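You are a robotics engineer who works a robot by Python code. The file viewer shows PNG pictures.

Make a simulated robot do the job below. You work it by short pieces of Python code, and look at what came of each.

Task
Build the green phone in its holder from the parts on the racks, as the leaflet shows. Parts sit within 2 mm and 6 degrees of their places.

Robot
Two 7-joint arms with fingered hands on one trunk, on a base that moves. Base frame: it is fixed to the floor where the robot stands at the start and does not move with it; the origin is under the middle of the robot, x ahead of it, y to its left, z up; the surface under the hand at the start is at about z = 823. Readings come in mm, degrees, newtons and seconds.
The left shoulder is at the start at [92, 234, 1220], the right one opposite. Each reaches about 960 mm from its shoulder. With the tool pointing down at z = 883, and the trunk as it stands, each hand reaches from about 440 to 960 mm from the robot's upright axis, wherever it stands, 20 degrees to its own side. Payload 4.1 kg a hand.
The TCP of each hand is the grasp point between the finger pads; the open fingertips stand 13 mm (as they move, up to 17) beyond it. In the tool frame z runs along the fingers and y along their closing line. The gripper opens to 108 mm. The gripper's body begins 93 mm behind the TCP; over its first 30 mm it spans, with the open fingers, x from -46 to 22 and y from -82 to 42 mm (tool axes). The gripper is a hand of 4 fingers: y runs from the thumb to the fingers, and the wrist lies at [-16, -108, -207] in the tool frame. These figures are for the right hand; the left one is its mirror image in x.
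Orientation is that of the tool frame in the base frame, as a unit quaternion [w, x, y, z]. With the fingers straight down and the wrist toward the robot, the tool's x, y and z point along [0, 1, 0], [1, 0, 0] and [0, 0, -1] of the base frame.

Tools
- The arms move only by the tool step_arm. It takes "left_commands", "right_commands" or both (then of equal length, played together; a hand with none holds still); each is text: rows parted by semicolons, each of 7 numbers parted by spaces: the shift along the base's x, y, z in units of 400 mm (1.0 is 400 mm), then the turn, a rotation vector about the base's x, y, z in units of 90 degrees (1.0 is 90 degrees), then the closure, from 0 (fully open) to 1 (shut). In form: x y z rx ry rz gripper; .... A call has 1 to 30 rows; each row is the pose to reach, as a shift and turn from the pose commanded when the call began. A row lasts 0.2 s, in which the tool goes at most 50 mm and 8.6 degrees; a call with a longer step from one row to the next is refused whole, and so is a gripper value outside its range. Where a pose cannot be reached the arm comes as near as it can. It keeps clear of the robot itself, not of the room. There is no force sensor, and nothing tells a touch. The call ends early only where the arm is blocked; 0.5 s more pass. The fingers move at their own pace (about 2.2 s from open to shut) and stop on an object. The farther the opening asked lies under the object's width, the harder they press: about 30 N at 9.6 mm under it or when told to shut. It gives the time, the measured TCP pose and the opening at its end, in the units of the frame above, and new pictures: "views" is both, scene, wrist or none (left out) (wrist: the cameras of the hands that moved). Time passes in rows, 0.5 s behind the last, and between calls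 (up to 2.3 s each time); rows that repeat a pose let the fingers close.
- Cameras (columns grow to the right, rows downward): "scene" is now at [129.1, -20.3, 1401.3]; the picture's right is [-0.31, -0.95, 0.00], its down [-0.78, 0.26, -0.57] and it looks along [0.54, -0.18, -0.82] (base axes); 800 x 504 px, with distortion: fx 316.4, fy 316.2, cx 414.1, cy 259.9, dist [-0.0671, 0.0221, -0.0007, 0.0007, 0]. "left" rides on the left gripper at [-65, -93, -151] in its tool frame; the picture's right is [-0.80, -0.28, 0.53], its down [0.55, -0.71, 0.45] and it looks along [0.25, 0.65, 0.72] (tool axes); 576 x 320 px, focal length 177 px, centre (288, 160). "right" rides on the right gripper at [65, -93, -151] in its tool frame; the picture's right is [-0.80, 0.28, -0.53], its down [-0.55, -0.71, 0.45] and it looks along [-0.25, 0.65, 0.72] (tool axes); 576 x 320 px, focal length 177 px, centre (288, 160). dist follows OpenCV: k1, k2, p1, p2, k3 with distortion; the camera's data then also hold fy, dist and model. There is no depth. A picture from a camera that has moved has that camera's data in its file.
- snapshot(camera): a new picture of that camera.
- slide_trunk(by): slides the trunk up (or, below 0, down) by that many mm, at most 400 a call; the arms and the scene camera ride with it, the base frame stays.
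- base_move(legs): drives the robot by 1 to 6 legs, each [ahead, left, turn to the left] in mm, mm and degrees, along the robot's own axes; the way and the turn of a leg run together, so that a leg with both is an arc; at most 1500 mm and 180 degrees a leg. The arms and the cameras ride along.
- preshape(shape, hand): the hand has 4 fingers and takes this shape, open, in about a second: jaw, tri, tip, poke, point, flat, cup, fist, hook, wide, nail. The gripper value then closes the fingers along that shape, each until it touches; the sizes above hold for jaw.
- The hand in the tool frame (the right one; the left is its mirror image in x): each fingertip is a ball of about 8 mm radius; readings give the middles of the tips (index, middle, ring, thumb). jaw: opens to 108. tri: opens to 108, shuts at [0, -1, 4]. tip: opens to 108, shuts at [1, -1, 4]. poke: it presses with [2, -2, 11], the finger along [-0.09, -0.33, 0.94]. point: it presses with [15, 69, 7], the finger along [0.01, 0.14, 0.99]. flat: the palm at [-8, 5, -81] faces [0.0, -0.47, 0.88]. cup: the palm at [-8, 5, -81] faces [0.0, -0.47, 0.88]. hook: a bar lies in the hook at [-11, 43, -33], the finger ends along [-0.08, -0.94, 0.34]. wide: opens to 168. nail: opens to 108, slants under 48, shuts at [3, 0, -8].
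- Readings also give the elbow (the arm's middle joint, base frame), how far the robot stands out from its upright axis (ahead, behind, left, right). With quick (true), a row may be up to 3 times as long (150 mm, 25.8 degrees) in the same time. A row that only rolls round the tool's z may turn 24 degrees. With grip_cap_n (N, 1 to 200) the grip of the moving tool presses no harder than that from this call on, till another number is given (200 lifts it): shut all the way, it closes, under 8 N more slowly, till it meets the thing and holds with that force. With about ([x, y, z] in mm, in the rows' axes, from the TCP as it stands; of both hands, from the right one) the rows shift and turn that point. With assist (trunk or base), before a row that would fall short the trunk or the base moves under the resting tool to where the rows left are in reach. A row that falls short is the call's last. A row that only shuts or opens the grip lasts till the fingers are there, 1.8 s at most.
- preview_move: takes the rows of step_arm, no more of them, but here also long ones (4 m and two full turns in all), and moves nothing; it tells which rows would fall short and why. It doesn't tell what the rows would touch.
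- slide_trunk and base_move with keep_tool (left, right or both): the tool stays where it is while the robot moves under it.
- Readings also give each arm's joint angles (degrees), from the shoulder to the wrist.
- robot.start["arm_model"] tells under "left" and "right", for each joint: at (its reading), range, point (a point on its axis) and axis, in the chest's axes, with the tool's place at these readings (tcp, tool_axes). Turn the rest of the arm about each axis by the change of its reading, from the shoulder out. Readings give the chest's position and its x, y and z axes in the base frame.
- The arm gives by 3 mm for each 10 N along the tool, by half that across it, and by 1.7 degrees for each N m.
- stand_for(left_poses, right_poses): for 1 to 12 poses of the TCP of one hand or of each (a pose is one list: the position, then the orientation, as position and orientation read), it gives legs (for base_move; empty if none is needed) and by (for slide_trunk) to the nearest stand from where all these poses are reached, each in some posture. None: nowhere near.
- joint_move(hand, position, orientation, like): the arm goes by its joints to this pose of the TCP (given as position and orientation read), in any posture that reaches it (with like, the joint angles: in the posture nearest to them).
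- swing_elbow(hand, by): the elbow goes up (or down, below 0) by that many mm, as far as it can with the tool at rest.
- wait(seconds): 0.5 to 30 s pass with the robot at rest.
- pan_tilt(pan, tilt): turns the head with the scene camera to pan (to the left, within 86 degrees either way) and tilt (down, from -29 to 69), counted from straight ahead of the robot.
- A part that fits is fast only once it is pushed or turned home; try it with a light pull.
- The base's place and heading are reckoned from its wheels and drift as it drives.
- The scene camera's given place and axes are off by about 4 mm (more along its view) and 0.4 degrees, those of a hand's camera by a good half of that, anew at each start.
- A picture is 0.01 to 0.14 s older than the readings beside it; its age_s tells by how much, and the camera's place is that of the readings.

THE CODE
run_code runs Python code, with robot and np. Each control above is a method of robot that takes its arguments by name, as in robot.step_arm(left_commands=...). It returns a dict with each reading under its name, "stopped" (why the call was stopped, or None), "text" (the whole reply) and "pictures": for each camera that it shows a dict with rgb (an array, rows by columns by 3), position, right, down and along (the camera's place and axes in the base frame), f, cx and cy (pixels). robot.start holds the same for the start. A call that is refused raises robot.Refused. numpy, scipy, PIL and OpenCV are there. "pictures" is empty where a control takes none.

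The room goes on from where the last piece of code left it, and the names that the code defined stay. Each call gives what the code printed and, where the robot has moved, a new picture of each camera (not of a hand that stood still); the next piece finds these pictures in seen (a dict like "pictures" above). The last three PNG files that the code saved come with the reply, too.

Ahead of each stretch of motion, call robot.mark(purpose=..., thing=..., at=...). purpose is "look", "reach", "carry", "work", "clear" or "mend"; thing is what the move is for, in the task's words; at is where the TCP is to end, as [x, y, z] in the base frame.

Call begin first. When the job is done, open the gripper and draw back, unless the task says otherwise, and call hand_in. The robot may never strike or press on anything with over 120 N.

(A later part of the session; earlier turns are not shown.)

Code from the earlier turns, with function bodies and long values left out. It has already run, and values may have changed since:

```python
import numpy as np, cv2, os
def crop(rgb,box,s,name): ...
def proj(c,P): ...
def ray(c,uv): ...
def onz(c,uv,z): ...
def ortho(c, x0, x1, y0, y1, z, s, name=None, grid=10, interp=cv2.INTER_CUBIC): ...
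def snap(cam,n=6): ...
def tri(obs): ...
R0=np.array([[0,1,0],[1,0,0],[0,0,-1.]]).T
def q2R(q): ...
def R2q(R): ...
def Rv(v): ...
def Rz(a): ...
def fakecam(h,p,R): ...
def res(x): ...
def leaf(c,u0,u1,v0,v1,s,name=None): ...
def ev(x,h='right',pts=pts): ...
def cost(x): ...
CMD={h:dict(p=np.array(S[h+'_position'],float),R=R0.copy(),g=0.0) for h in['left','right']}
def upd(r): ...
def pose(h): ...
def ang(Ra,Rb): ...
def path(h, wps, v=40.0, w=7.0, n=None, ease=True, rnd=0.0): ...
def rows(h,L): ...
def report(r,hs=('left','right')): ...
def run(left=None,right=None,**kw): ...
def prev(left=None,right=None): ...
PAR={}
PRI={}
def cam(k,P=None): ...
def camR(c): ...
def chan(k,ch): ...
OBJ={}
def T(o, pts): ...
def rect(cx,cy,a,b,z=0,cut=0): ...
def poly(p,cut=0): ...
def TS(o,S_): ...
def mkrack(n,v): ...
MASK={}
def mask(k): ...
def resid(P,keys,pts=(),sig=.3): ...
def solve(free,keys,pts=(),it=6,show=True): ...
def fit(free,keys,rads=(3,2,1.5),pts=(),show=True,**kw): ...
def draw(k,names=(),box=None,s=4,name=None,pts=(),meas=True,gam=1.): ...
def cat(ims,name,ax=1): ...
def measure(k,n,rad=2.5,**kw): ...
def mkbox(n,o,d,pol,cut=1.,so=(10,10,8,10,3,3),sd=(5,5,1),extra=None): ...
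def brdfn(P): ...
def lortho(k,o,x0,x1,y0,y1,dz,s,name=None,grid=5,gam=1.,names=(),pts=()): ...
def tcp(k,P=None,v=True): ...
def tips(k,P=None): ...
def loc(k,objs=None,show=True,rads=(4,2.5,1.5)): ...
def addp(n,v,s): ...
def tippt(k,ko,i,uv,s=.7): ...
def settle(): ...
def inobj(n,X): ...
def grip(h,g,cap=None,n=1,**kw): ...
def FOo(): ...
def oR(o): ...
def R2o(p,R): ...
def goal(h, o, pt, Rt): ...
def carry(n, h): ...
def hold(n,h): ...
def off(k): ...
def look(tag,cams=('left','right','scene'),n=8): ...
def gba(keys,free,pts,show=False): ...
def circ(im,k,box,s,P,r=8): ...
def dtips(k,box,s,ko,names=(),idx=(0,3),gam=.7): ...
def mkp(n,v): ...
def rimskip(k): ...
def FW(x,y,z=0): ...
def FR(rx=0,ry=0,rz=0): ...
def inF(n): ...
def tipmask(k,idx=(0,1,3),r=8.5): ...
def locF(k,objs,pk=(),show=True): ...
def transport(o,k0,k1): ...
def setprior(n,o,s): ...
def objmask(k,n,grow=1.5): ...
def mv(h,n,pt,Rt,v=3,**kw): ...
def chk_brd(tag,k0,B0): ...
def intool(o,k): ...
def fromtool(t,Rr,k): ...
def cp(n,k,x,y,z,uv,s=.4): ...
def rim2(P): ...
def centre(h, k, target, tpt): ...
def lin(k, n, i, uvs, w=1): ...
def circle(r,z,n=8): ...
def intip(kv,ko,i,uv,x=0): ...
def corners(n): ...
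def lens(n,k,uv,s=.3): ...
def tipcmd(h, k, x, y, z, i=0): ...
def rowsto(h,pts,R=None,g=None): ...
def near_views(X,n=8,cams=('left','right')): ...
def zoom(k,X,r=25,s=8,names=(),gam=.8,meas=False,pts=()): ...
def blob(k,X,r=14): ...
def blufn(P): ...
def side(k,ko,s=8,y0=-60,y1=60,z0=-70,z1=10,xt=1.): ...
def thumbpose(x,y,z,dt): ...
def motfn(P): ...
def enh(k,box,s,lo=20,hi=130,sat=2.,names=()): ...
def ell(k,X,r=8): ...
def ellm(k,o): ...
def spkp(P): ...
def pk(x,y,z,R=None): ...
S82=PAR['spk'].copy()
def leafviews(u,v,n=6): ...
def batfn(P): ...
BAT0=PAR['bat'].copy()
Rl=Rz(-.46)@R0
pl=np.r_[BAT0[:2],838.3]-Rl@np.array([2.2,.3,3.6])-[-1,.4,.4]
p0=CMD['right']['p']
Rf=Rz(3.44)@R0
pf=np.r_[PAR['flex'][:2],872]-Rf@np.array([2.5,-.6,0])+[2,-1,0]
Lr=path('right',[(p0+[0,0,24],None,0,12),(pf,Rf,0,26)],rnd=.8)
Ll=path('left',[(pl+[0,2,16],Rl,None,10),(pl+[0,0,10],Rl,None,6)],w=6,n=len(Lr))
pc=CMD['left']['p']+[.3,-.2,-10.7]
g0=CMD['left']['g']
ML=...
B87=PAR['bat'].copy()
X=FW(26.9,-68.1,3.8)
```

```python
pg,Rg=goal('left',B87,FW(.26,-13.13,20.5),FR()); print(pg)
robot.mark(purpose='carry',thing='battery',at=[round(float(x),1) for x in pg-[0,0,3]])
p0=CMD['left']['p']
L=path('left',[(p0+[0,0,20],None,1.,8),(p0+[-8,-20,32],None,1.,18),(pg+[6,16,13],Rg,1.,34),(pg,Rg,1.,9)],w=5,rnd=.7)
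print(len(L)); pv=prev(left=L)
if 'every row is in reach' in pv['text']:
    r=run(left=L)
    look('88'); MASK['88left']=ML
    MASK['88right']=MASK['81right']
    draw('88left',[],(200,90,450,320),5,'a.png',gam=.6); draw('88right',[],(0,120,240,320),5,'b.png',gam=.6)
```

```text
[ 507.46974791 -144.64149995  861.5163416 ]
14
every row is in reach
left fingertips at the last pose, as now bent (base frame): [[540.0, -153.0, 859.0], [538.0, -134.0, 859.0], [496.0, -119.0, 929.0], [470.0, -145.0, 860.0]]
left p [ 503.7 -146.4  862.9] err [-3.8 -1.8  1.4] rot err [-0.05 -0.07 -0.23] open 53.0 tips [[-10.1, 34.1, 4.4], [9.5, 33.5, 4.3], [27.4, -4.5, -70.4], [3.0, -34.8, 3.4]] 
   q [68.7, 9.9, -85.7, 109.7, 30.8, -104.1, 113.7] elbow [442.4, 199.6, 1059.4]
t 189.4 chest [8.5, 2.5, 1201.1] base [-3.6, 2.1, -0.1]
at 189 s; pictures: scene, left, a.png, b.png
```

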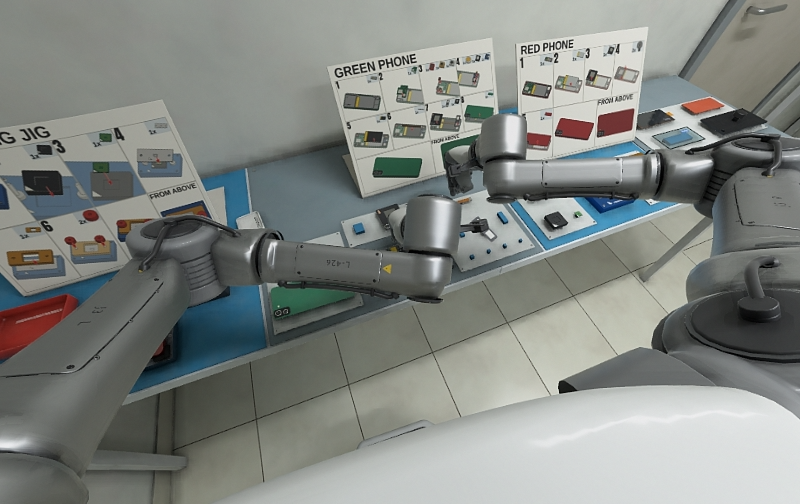

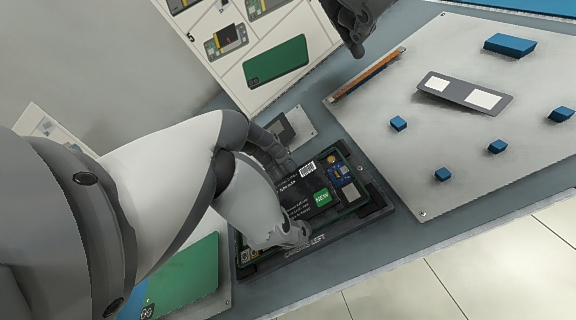

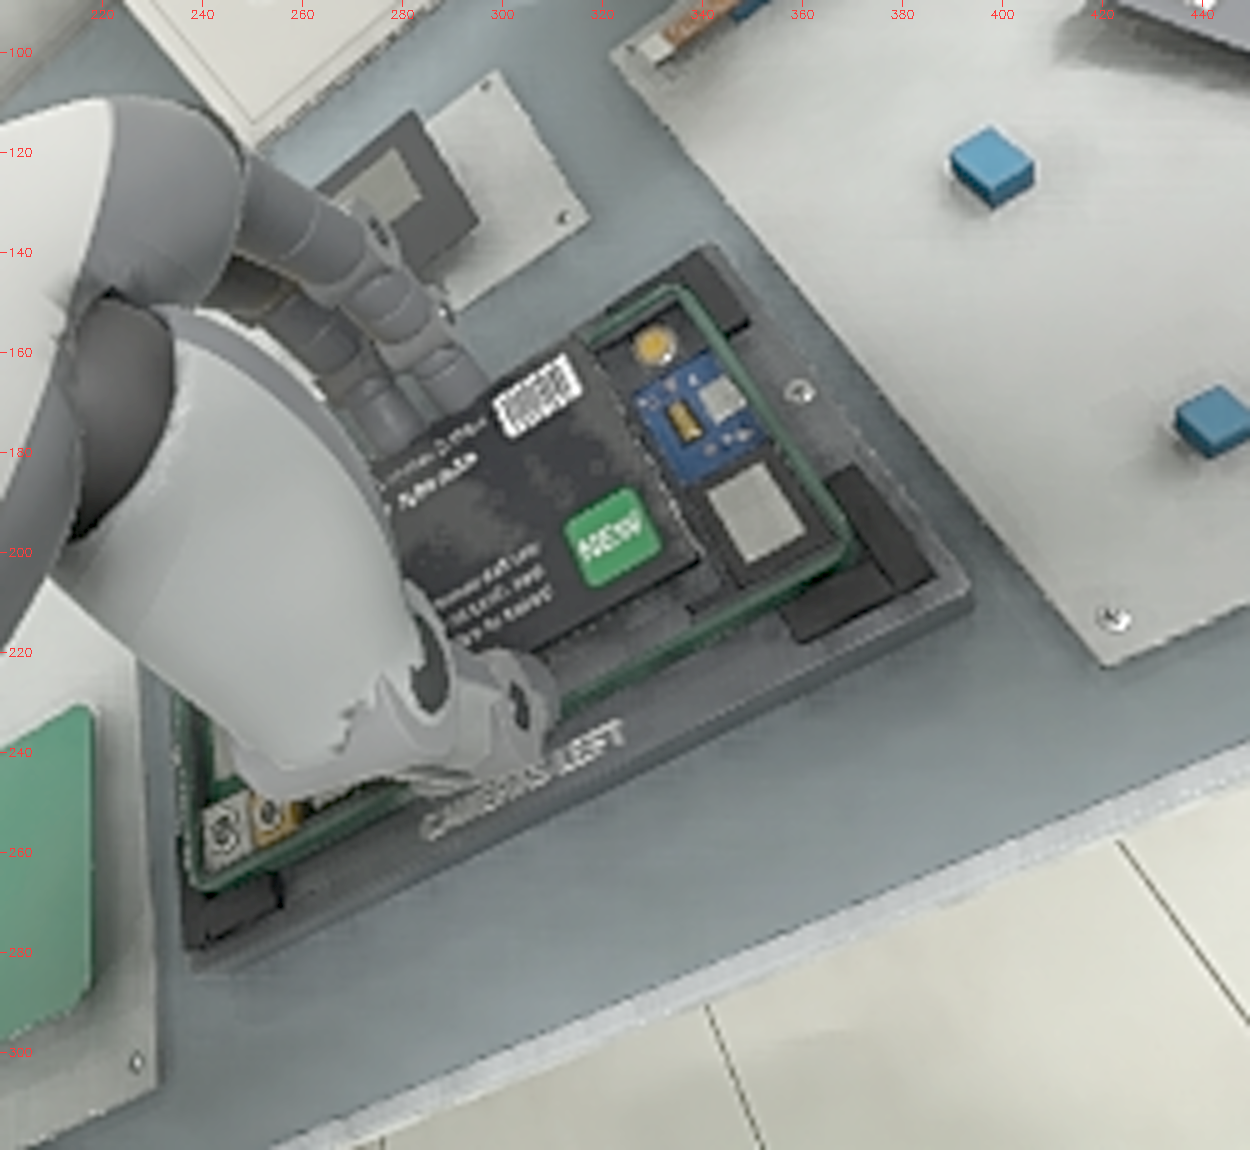

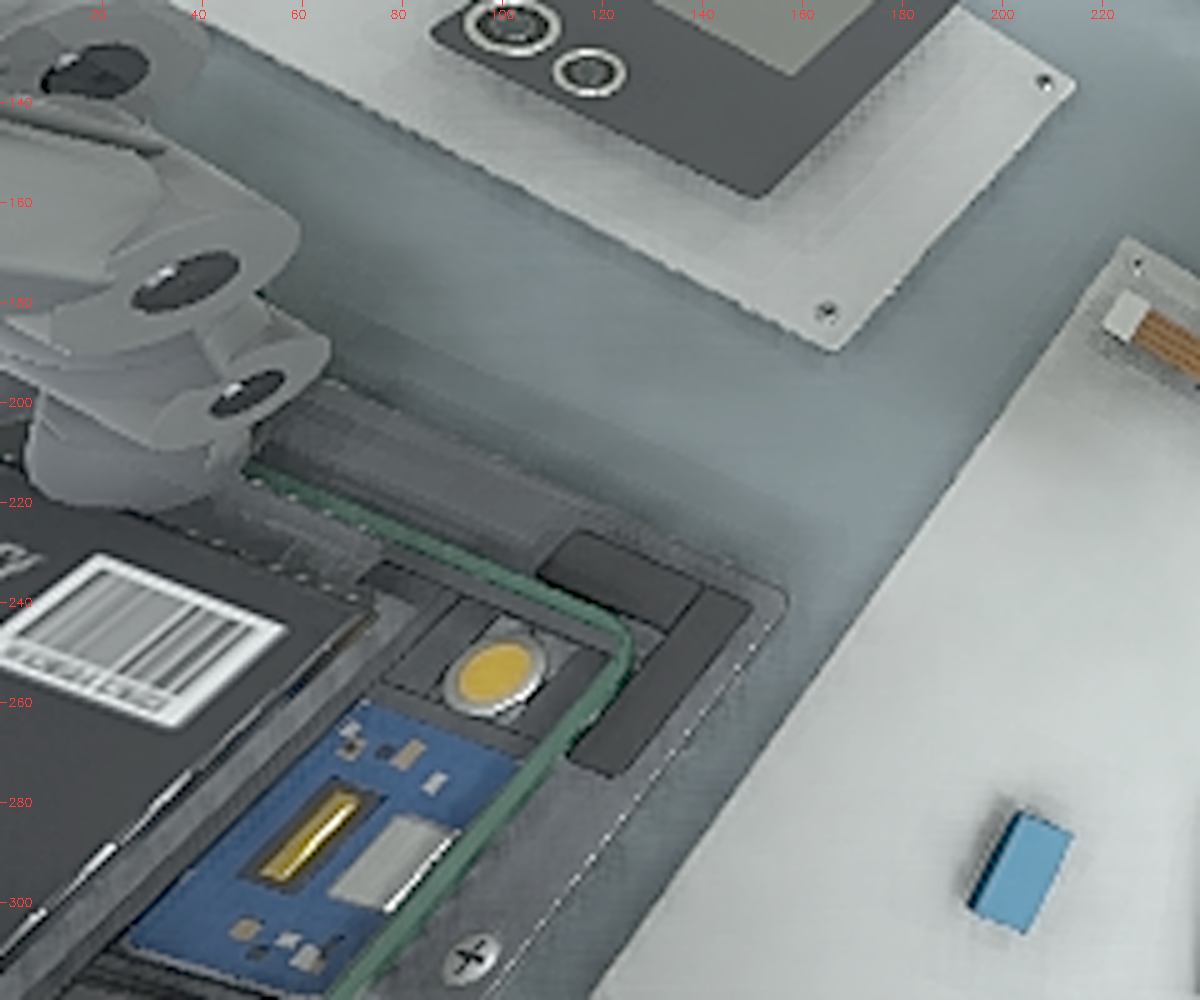

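```python
B=PAR['bat']=BAT0.copy()
c=cam('86left'); print(inobj('bat',onz(c,np.array([[302.5,172.5],[316,164],[320.3,171.5],[306,181]]),BAT0[2])).round(1).tolist(),inobj('bat',onz(c,np.array([[316,196],[330,189],[337,201.5],[323,210]]),BAT0[2])).round(1).tolist())
addp('baty',[22,-30,10.5,19, -16,-30,17,18],[2]*8)
def batl(P): return TS(P['bat'],np.concatenate([rect(*P['baty'][:4],0,1),rect(*P['baty'][4:],0,3.5)]))
OBJ['batl']=(batl,[('L',1)]*4+[('g',1)]*4)
a=inobj('bat',onz(c,np.array([[302.5,172.5],[316,164],[320.3,171.5],[306,181]]),BAT0[2])); b=inobj('bat',onz(c,np.array([[316,196],[330,189],[337,201.5],[323,210]]),BAT0[2]))
setprior('baty',[*a.mean(0)[:2],*(np.ptp(a,axis=0)[:2]-.5),*b.mean(0)[:2],*(np.ptp(b,axis=0)[:2]-1)],[2]*8)
MASK['86left']=[[(0,90),(150,140),(215,108),(250,110),(275,125),(290,150),(296,162),(280,178),(283,205),(292,222),(305,224),(316,240),(315,255),(285,260),(245,258),(215,220),(150,280),(130,320),(0,320)]]
kb=['34left','85left','86left','55right','56right','57right','16left','1left']
setprior('bat',BAT0,[3,3,2,2,.3,.3])
fit(['bat','batd','batx','baty'],[(k,n) for k in kb for n in('bat','batl')],rads=(2,1.3),thr=3); BAT0=PAR['bat'].copy()
setprior('bat',B87,[2,2,.3,2,.7,.7]); PRI['bat'][2]=BAT0[2]; fit(['bat'],[('87left','bat'),('87left','batl')],rads=(1.5,1.2),chunk=5,thr=3); B87=PAR['bat'].copy()
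PAR['blu']=R2o(FW(6.3,-68.2,.8),FR()); PAR['spk']=S82.copy(); PAR['mot']=R2o(FW(26.6,-68.1,3.7),FR())
MASK['88left']=ML+objmask('88left','bat')[:0]
PAR['bat']=transport(B87,'87left','88left')
MASK['88left']=ML+objmask('88left','bat',3)
locF('88left',['rC','rB','top','rim2','brk','flex','spkp','blu'],[])
MR=[[(0,100),(45,120),(70,185),(52,215),(30,225),(0,222)]]
MASK['88right']=MASK['81right']+MR+objmask('88right','bat',3)
locF('88right',['rC','rB','top','rim2','flex','blu'],[])
MASK['88left']=ML; MASK['88right']=MASK['81right']+MR
setprior('bat',transport(B87,'87left','88left'),[1,1,1,1,1.5,1.5]); print('transport',inF('bat'))
fit(['bat'],[('88left','batl')],rads=(2,1.2),chunk=5,thr=3); print('left labels',inF('bat'))
fit(['bat'],[('88left','batl'),('88right','batl'),('88left','bat')],rads=(3,1.5,1.2),chunk=5,thr=3); print('both',inF('bat'),corners('bat').tolist(),off('88left'),inobj('frm',tips('88left')[[0,1,3]]).round(1)); B88=PAR['bat'].copy()
draw('88left',['bat','batl','rim2','blu','spkp'],(260,130,380,250),8,'a.png',gam=.6); draw('88right',['bat','batl','rim2','blu','pbat'],(0,200,140,320),8,'b.png',gam=.6);
```

```text
[[25.8, -18.5, 0.1], [25.5, -37.2, 0.2], [13.9, -37.5, 0.1], [13.4, -18.2, 0.1]] [[-8.6, -21.4, 0.0], [-9.9, -37.7, 0.0], [-24.7, -37.9, -0.0], [-25.2, -21.9, -0.1]]
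n 345 med px 0.107 out 0.01
  bat [594.03  85.4  837.66  -0.5    0.06   0.25] +- [0.06 0.05 0.07 0.08 0.09 0.13]
  batd [57.33 83.97  3.93] +- [0.11 0.11 0.13]
  batx [ 0.21 35.31 56.5  11.16] +- [0.16 0.07 0.31 0.1 ]
  baty [ 19.52 -27.83  11.28  18.98 -17.32 -29.64  14.27  15.63] +- [0.11 0.12 0.17 0.21 0.12 0.11 0.19 0.19]
n 33 med px 0.054 out 0.0
  bat [593.18  85.46 837.71  -1.24   0.14   0.34] +- [0.24 0.1  0.28 0.27 0.56 0.39]
n 213 med px 0.088 out 0.0
  v_88left [ 0.17 -0.06  0.7   0.05 -0.05  0.01] +- [0.13 0.16 0.13 0.04 0.03 0.03]
n 222 med px 0.091 out 0.02
  v_88right [-0.06 -0.18  1.24  0.08  0.01  0.02] +- [0.16 0.17 0.11 0.04 0.05 0.02]
transport [ -0.88 -15.01  21.36  -0.16  -0.19   0.15]
n 13 med px 0.056 out 0.0
  bat [ 504.42 -143.58  859.25    3.32   -0.37    0.17] +- [0.56 0.29 0.79 0.49 1.23 0.66]
left labels [ -0.92 -14.89  21.49  -0.03  -0.37   0.17]
n 42 med px 0.121 out 0.0
  bat [ 504.77 -143.3   858.08    2.76   -2.35   -0.18] +- [0.12 0.08 0.31 0.21 0.59 0.38]
both [ -0.55 -14.64  20.33  -0.59  -2.35  -0.18] [[-29.6, -56.5, 18.0], [-28.8, 27.4, 14.6], [27.7, -57.0, 18.2], [28.6, 26.9, 14.8]] [-2.72052718 -0.86105051  0.79065302] [[ 33.5 -26.6  20.4]
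 [ 32.7  -7.   20.3]
 [-35.5 -14.2  21. ]]
at 189 s; pictures: a.png, b.png
```

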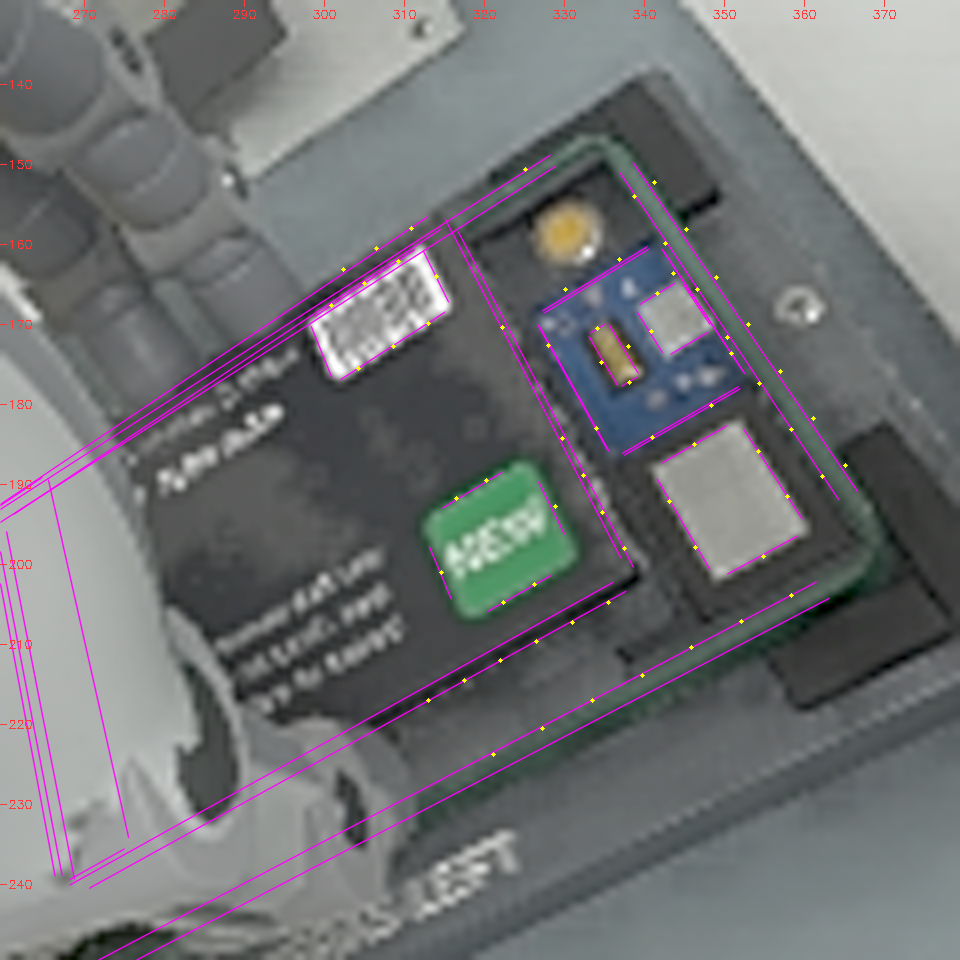

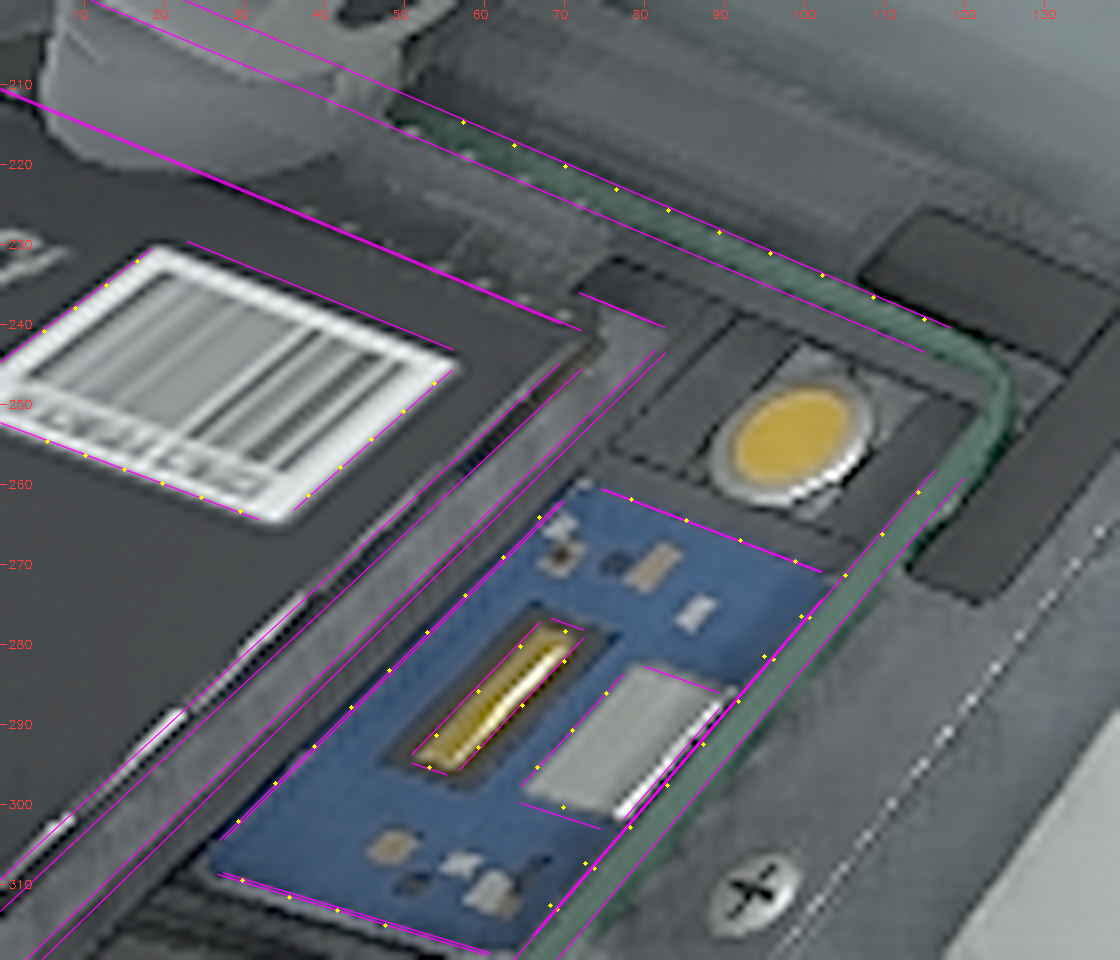

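```python
addp('batz',[10.5,18.3],[1,1])
def batr(P): return TS(P['bat'],rect(*P['baty'][:2],*P['batz'],0,1))
OBJ['batr']=(batr,[('L',1)]*4)
Bt=transport(B87,'87left','88left')
setprior('bat',Bt,[.6,.6,.6,.4,.5,.5])
fit(['bat','batz'],[('88left','batl'),('88right','batr')],rads=(3,1.5,1.2),chunk=5,thr=3); print(inF('bat'),corners('bat').tolist()); B88=PAR['bat'].copy()
draw('88right',['bat','batr','pbat'],(0,210,100,320),9,'b.png',gam=.6);
print(near_views(FW(0,29,1),8))
cat([lortho(k,PAR['frm'],-38,38,-62,36,z,7,gam=.6,names=['pbat']) for k,z in(('86right',2.5),('83right',2.5))],'a.png');
```

```text
n 34 med px 0.013 out 0.0
  bat [ 504.23 -143.67  859.61    3.21   -0.39    0.24] +- [0.11 0.1  0.27 0.22 0.45 0.36]
  batz [10.54 18.47] +- [0.07 0.12]
[ -1.11 -14.97  21.86  -0.13  -0.39   0.24] [[-29.9, -56.9, 18.3], [-29.7, 27.0, 17.8], [27.4, -57.1, 18.1], [27.6, 26.9, 17.5]]
[(155, 185, '84right', [174.0, 170.0], 66), (155, 186, '83right', [171.0, 175.0], 67), (160, 238, '1left', [426.0, 296.0], 85), (160, 238, '3left', [426.0, 296.0], 85), (163, 189, '82right', [184.0, 157.0], 62), (165, 178, '29right', [262.0, 228.0], 63), (167, 181, '30right', [261.0, 229.0], 64), (169, 268, '52left', [487.0, 72.0], 44)]
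at 189 s; pictures: b.png, a.png
```

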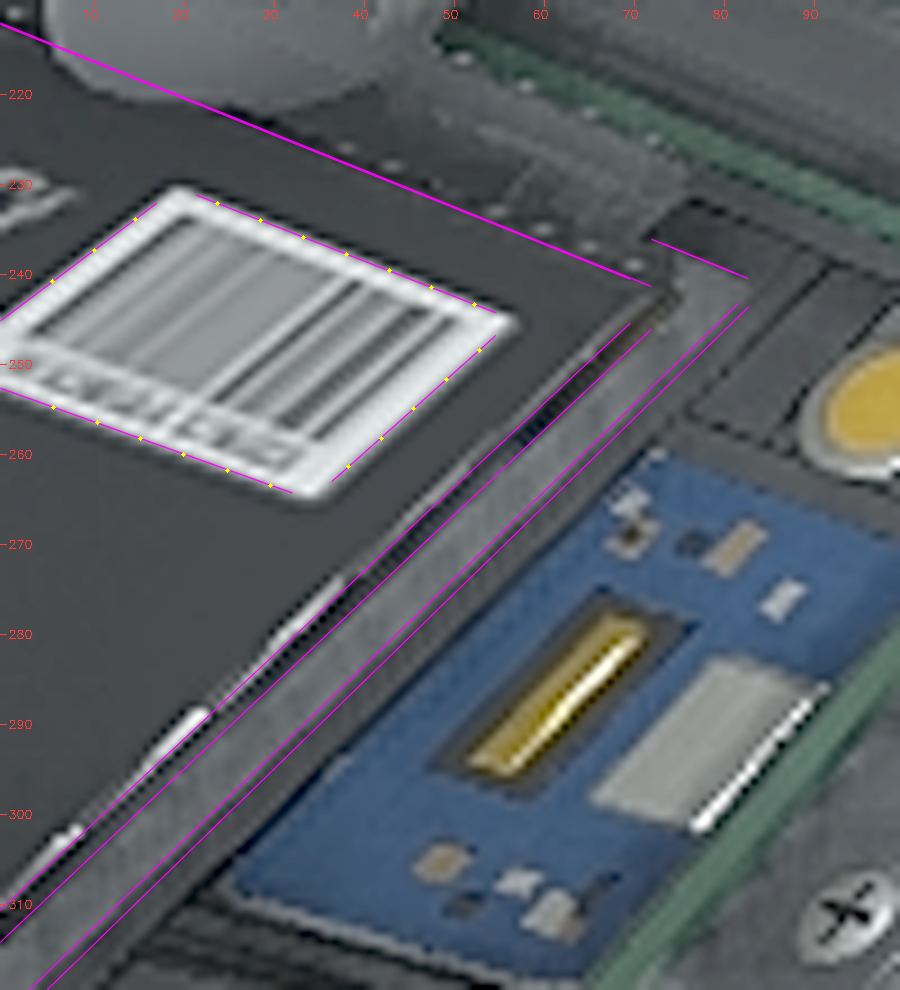

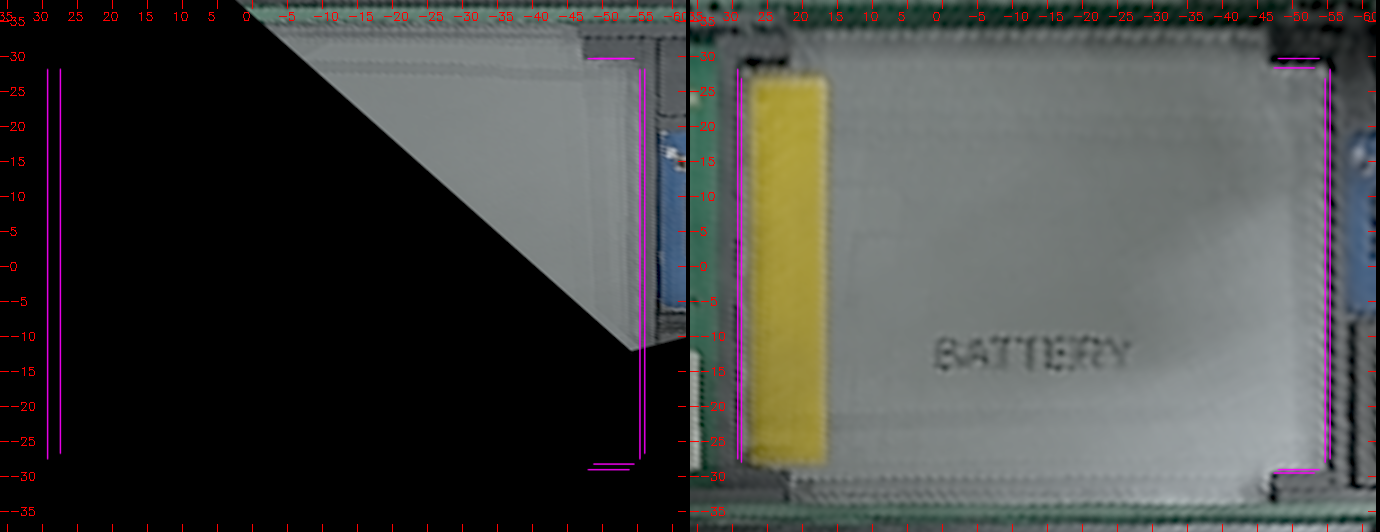

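```python
o=R2o(FW(-.92,-15.0,21.7),FR(-.3,.2,-.13))
pg,Rg=goal('left',o,FW(.26,-13.13,18.3),FR())
r=run(left=[(pg+[0,0,z],Rg,1.) for z in (2,.7,0)],grip_cap_n=5)
def batlook(tag,Bprev,kprev):
    look(tag,('left','right')); kl,kr=tag+'left',tag+'right'
    PAR['bat']=transport(Bprev,kprev,kl)
    MASK[kl]=ML+objmask(kl,'bat',3); locF(kl,['rC','rB','top','rim2','brk','flex','spkp','blu'],[],show=False)
    MASK[kr]=MASK['81right']+MR+objmask(kr,'bat',4); locF(kr,['rC','rB','top','rim2','flex','blu'],[],show=False)
    MASK[kl]=ML; MASK[kr]=MASK['81right']+MR
    setprior('bat',transport(Bprev,kprev,kl),[.8,.6,.8,.6,1,1]); print('transport',inF('bat'))
    fit(['bat'],[(kl,'batl'),(kr,'batr')],rads=(3,1.5,1.2),chunk=5,thr=3); print(inF('bat'),corners('bat').tolist(),off(kl),inobj('frm',tips(kl)[[0,1,3]]).round(1).tolist())
    draw(kl,['bat','batl'],(260,130,380,250),8,'a.png',gam=.6); draw(kr,['bat','batr','pbat'],(0,210,100,320),9,'b.png',gam=.6)
    return PAR['bat'].copy()
B89=batlook('89',B88,'88left')
```

```text
left p [ 506.2 -142.8  860. ] err [-2.3 -0.1  1.9] rot err [-0.04  0.13  0.21] open 53.7 tips [[-8.6, 33.8, 4.0], [9.5, 33.5, 4.3], [27.4, -4.5, -70.4], [2.7, -36.1, 3.0]] 
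   q [71.8, 10.7, -88.4, 109.9, 33.6, -102.2, 117.1] elbow [450.0, 201.1, 1079.9]
t 190.5 chest [8.5, 2.5, 1200.7] base [-3.6, 2.1, -0.1]
transport [  1.04 -11.79  18.79   0.35  -0.04   0.13]
n 35 med px 0.023 out 0.0
  bat [ 505.7  -140.4   856.59    3.63   -0.07    0.  ] +- [0.12 0.11 0.32 0.24 0.58 0.46]
[  0.54 -11.8   18.83   0.28  -0.07   0.  ] [[-27.9, -53.9, 15.0], [-28.3, 30.0, 14.9], [29.4, -53.6, 15.0], [29.0, 30.3, 14.9]] [-1.81039542  0.50941259  1.1150097 ] [[35.4, -21.6, 17.7], [34.8, -3.6, 17.4], [-34.7, -11.6, 18.2]]
at 190 s; pictures: scene, left, a.png, b.png
```

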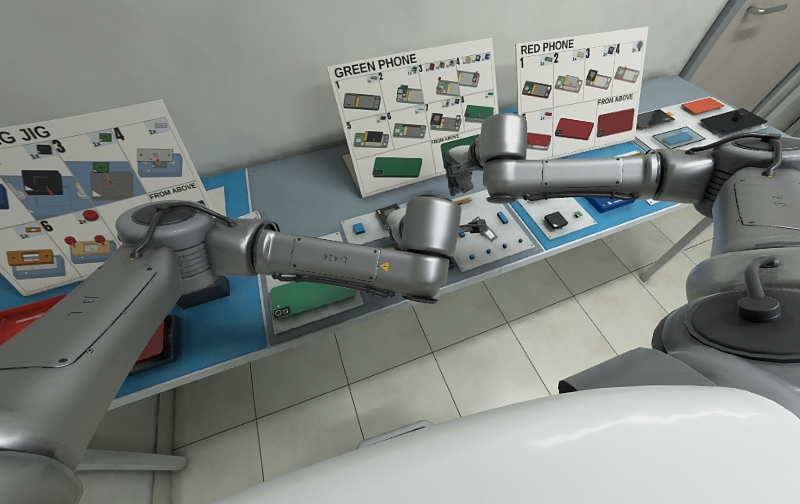

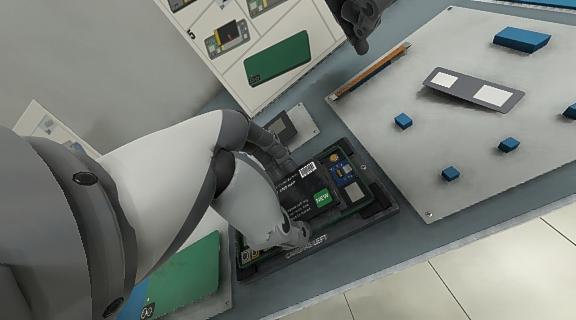

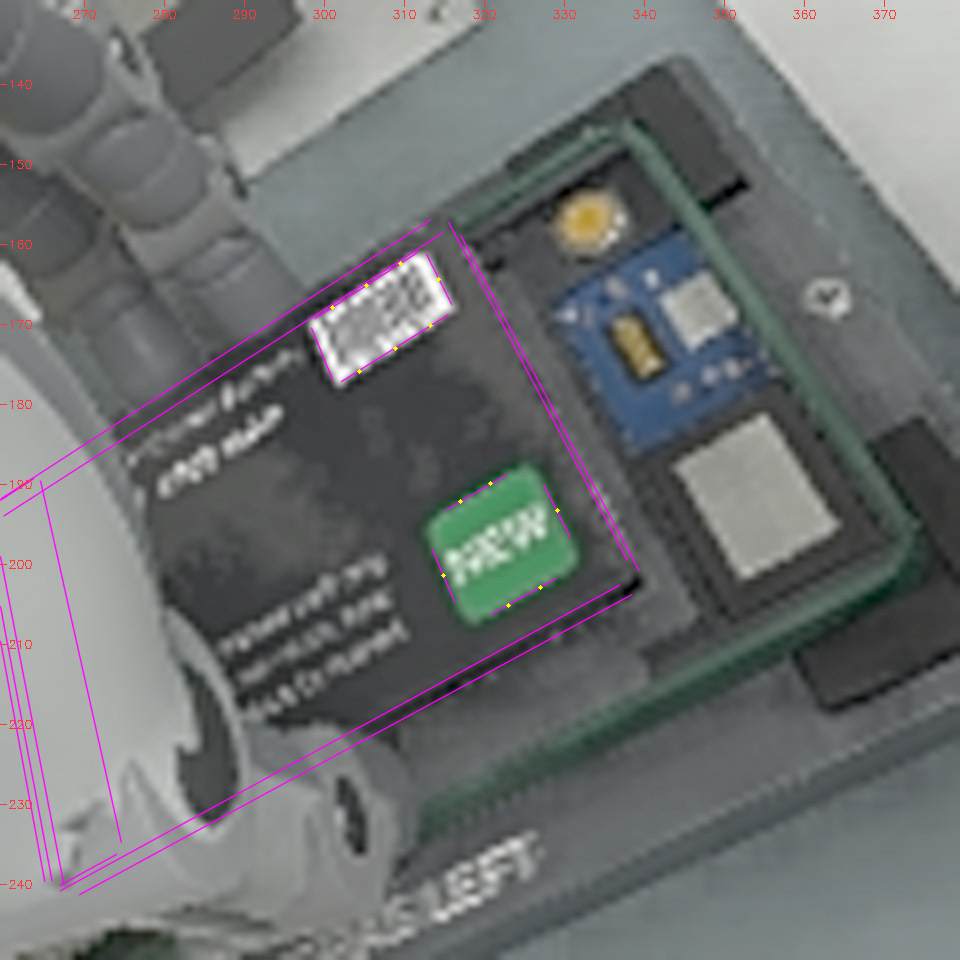

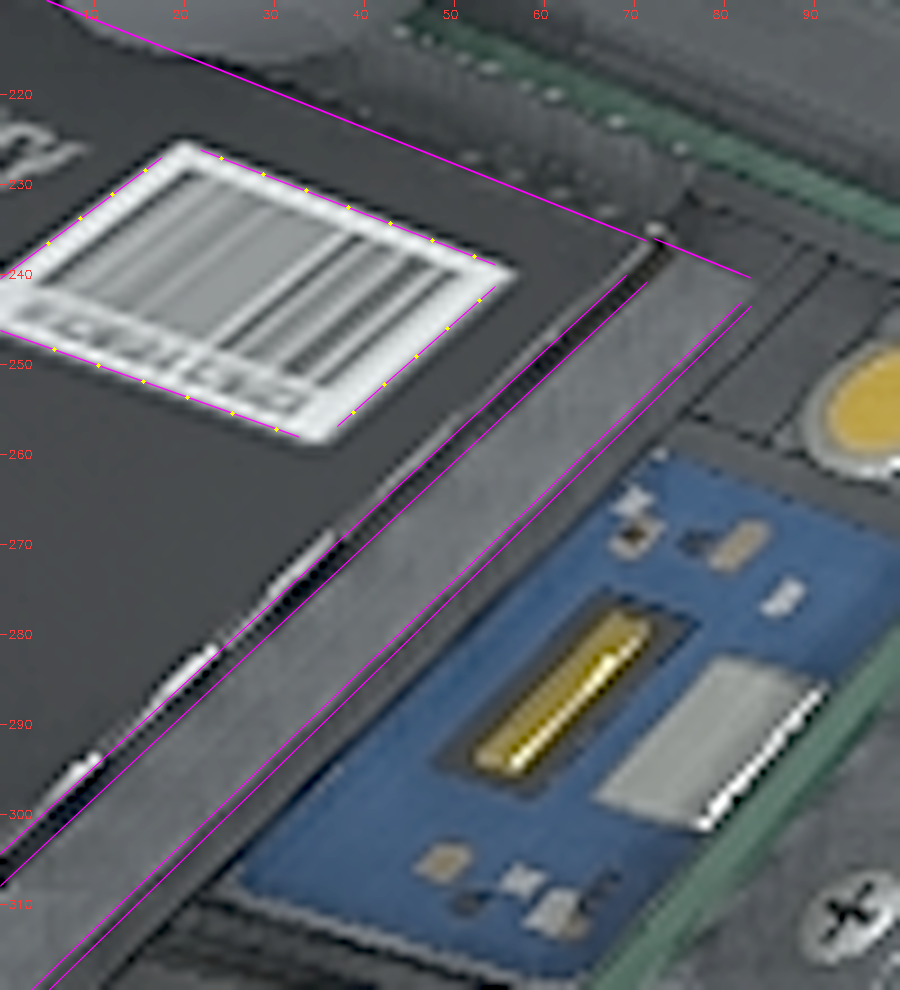

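```python
o=R2o(FW(.74,-11.8,18.8),FR(0,0,.28))
pg,Rg=goal('left',o,FW(.22,-13.2,18.2),FR())
r=run(left=[(pg,Rg,1.)]*2)
B90=batlook('90',B89,'89left')
```

```text
left p [ 505.  -145.8  859.4] err [-3.1 -1.6  1.9] rot err [-0.2   0.12 -0.16] open 54.1 tips [[-8.6, 33.8, 4.0], [9.5, 33.5, 4.3], [27.4, -4.8, -70.4], [2.7, -36.1, 3.0]] 
   q [71.8, 10.6, -88.5, 109.9, 33.5, -101.9, 116.8] elbow [447.3, 198.8, 1082.4]
t 191.4 chest [8.5, 2.5, 1200.7] base [-3.6, 2.1, -0.1]
transport [ -0.31 -13.55  18.37  -0.25  -0.12   0.05]
n 36 med px 0.023 out 0.0
  bat [ 504.71 -142.23  856.37    3.09   -0.18    0.27] +- [0.12 0.1  0.32 0.24 0.59 0.46]
[ -0.55 -13.56  18.61  -0.26  -0.18   0.27] [[-29.4, -55.4, 15.0], [-29.0, 28.5, 14.7], [27.9, -55.7, 14.7], [28.3, 28.3, 14.4]] [-2.13047656  0.13904304  1.2562964 ] [[34.5, -23.7, 17.2], [34.0, -5.6, 16.9], [-35.5, -13.1, 17.8]]
at 191 s; pictures: scene, a.png, b.png
```

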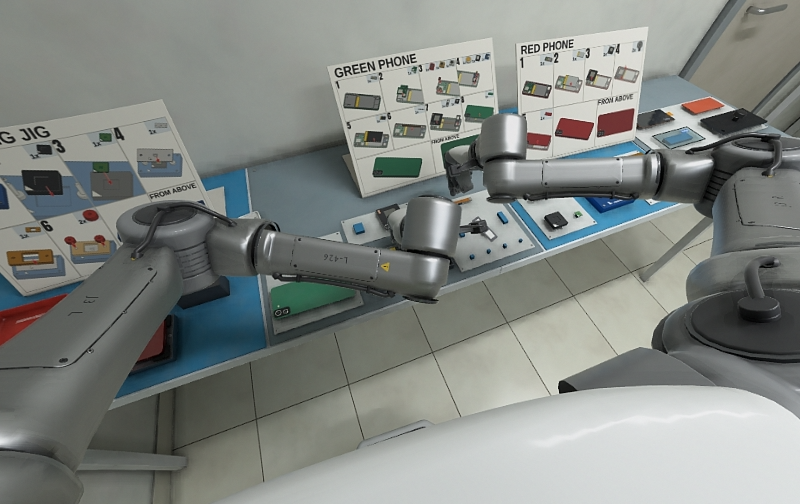

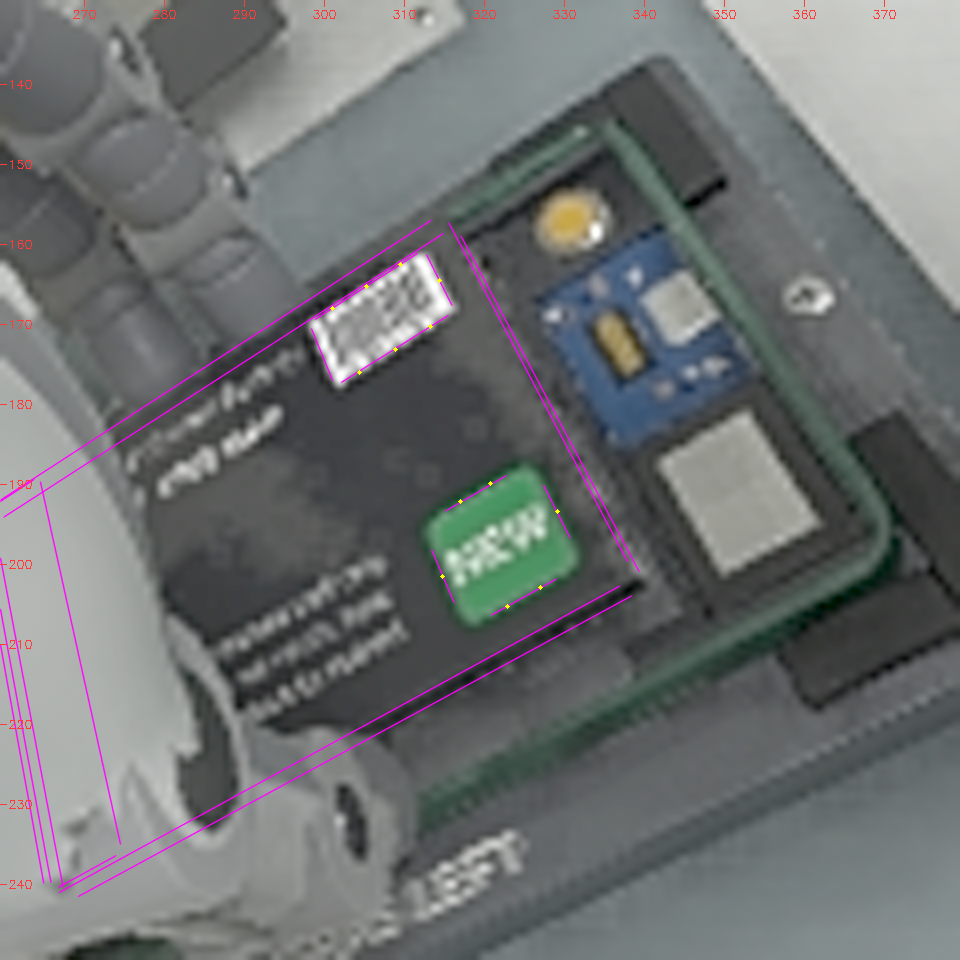

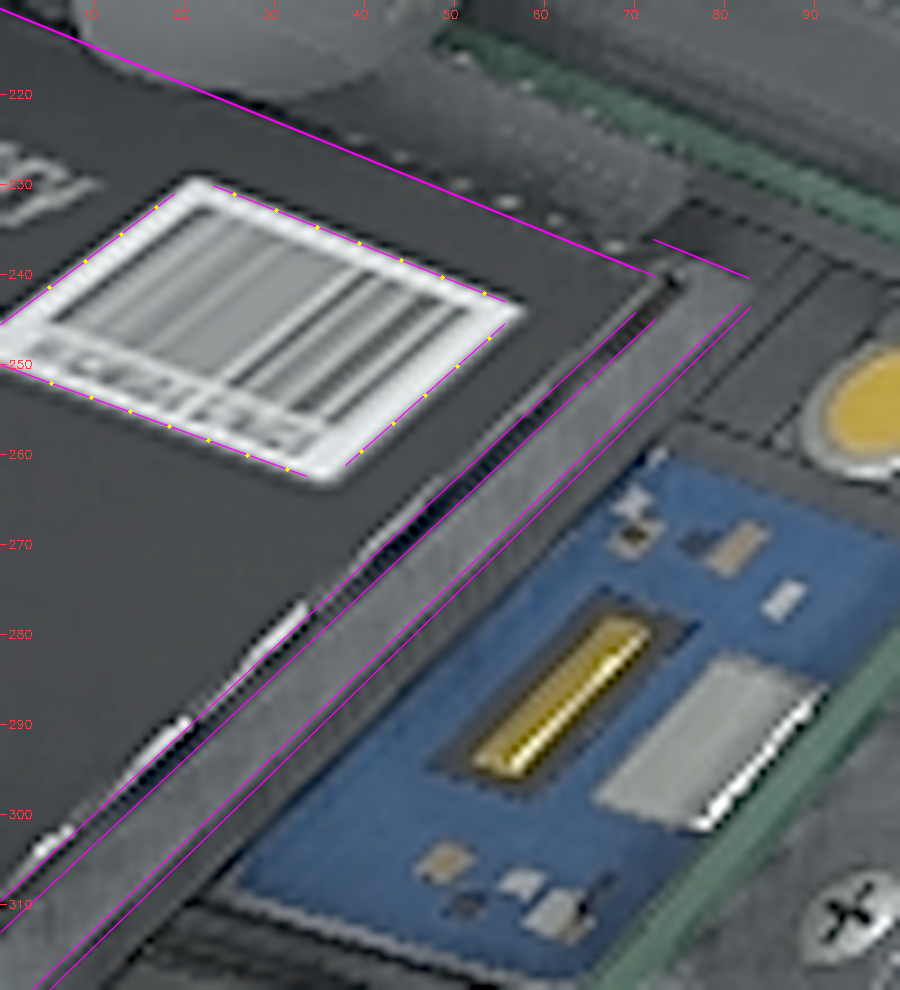

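```python
pg=CMD['left']['p']+FR()@np.array([.3,.25,0]); Rg=Rz(.13)@CMD['left']['R']
r=run(left=[(pg,Rg,1.)]*2)
B91=batlook('91',B90,'90left')
```

```text
left p [ 505.4 -143.3  858.9] err [-3.   0.6  1.4] rot err [-0.2   0.12 -0.29] open 54.0 tips [[-8.6, 33.8, 4.0], [9.5, 33.5, 4.3], [27.4, -4.8, -70.4], [4.6, -37.8, 2.9]] 
   q [71.7, 10.8, -88.5, 109.9, 33.3, -101.8, 116.8] elbow [448.9, 200.5, 1080.0]
t 192.3 chest [8.4, 2.5, 1200.7] base [-3.6, 2.1, -0.1]
transport [  0.13 -12.36  18.15  -0.22  -0.16   0.32]
n 35 med px 0.022 out 0.0
  bat [ 505.3  -140.97  855.77    3.09   -0.02    0.18] +- [0.12 0.11 0.32 0.24 0.59 0.47]
[  0.12 -12.34  18.01  -0.26  -0.02   0.18] [[-28.8, -54.2, 14.2], [-28.4, 29.8, 14.2], [28.6, -54.5, 14.0], [29.0, 29.5, 14.0]] [-1.79686256  1.10927732  0.79706603] [[35.2, -22.5, 16.7], [34.7, -4.4, 16.4], [-36.5, -10.0, 17.4]]
at 192 s; pictures: scene, a.png, b.png
```

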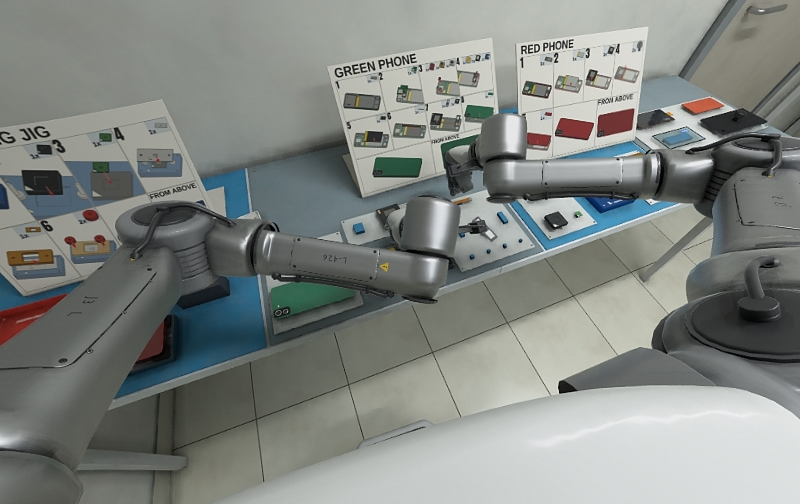

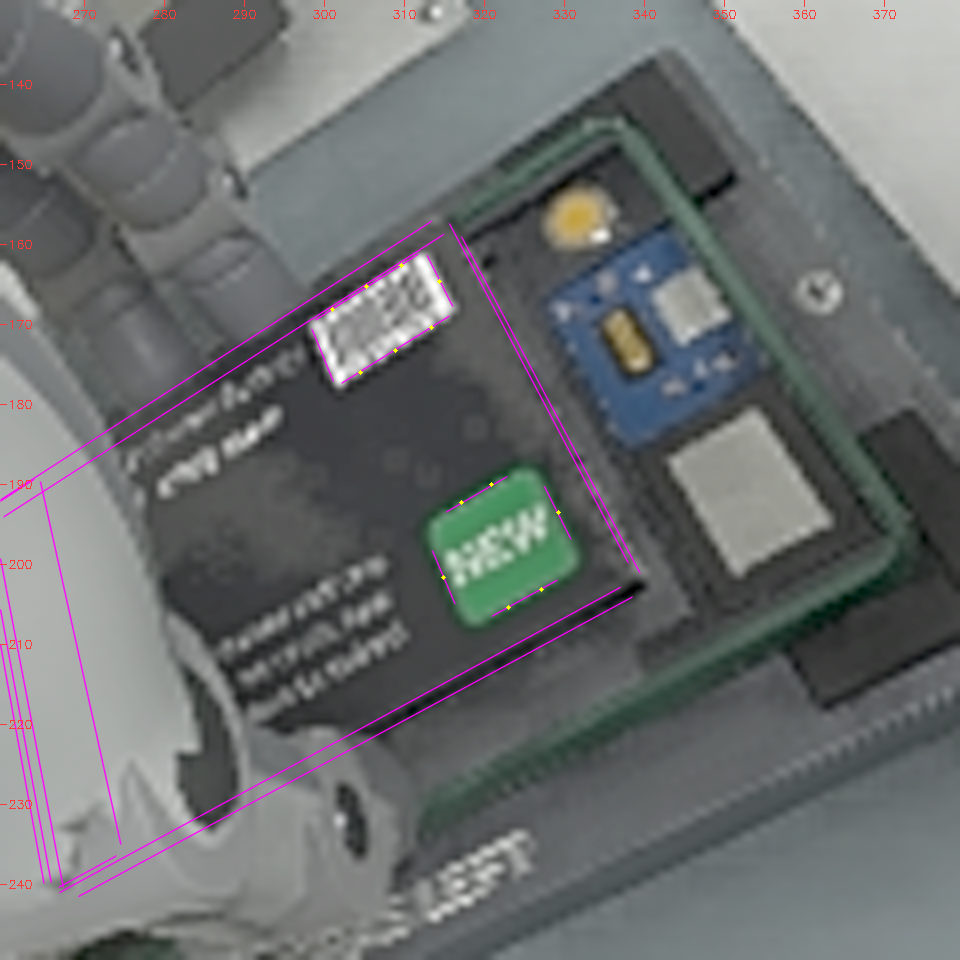

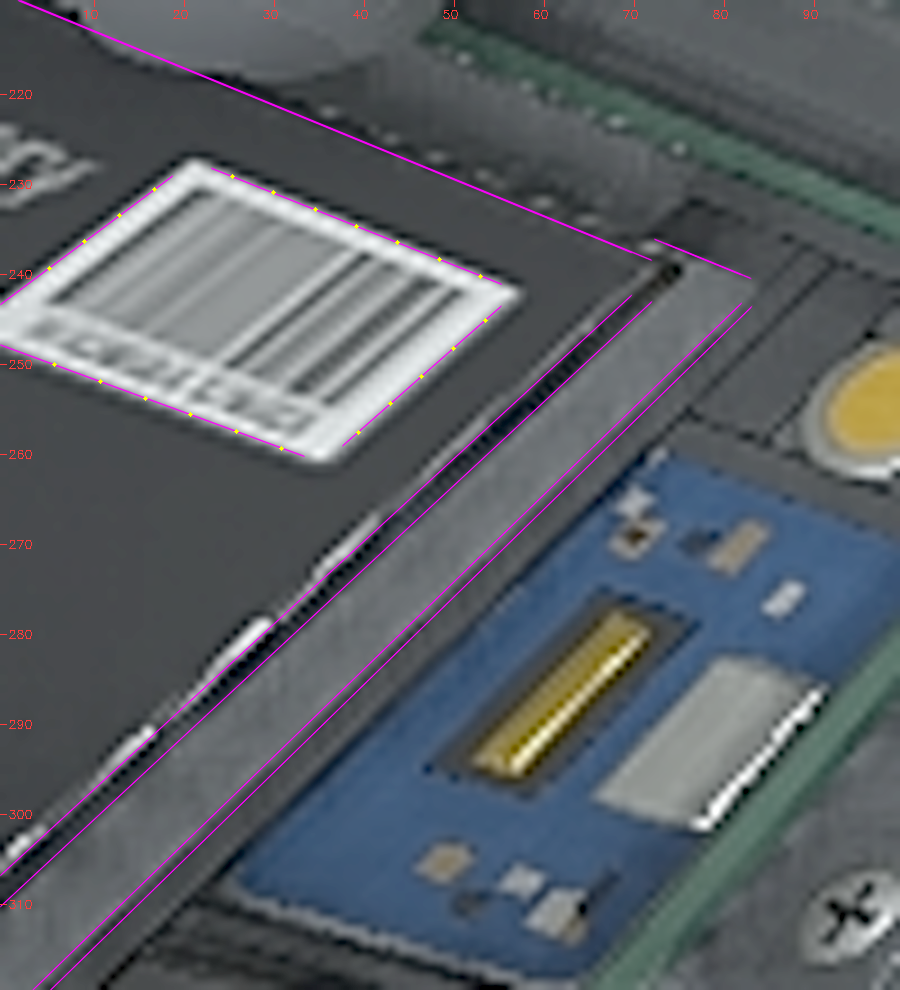

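```python
pg=CMD['left']['p']+FR()@np.array([0,-.25,0]); Rg=Rz(.17)@CMD['left']['R']
r=run(left=[(pg,Rg,1.)]*2)
B92=batlook('92',B91,'91left')
```

```text
left p [ 507.1 -144.2  859.3] err [-1.3 -0.1  1.8] rot err [-0.21  0.28  0.19] open 53.9 tips [[-9.6, 33.3, 3.9], [9.5, 33.5, 4.3], [27.4, -4.8, -70.4], [2.7, -35.8, 3.1]] 
   q [71.7, 10.5, -88.3, 109.6, 33.6, -102.1, 117.0] elbow [449.5, 197.6, 1081.7]
t 193.2 chest [8.5, 2.5, 1200.7] base [-3.6, 2.1, -0.1]
transport [  0.45 -13.54  18.41   0.23  -0.09   0.2 ]
n 38 med px 0.026 out 0.0
  bat [ 505.76 -142.2   856.13    3.59    0.12    0.1 ] +- [0.12 0.1  0.31 0.23 0.58 0.47]
[  0.5  -13.6   18.37   0.24   0.12   0.1 ] [[-28.0, -55.7, 14.4], [-28.3, 28.3, 14.6], [29.3, -55.5, 14.3], [29.0, 28.5, 14.5]] [-1.39817935  0.20128108  1.19585638] [[35.1, -24.4, 17.2], [35.0, -5.3, 16.8], [-34.2, -13.4, 17.7]]
at 193 s; pictures: scene, a.png, b.png
```

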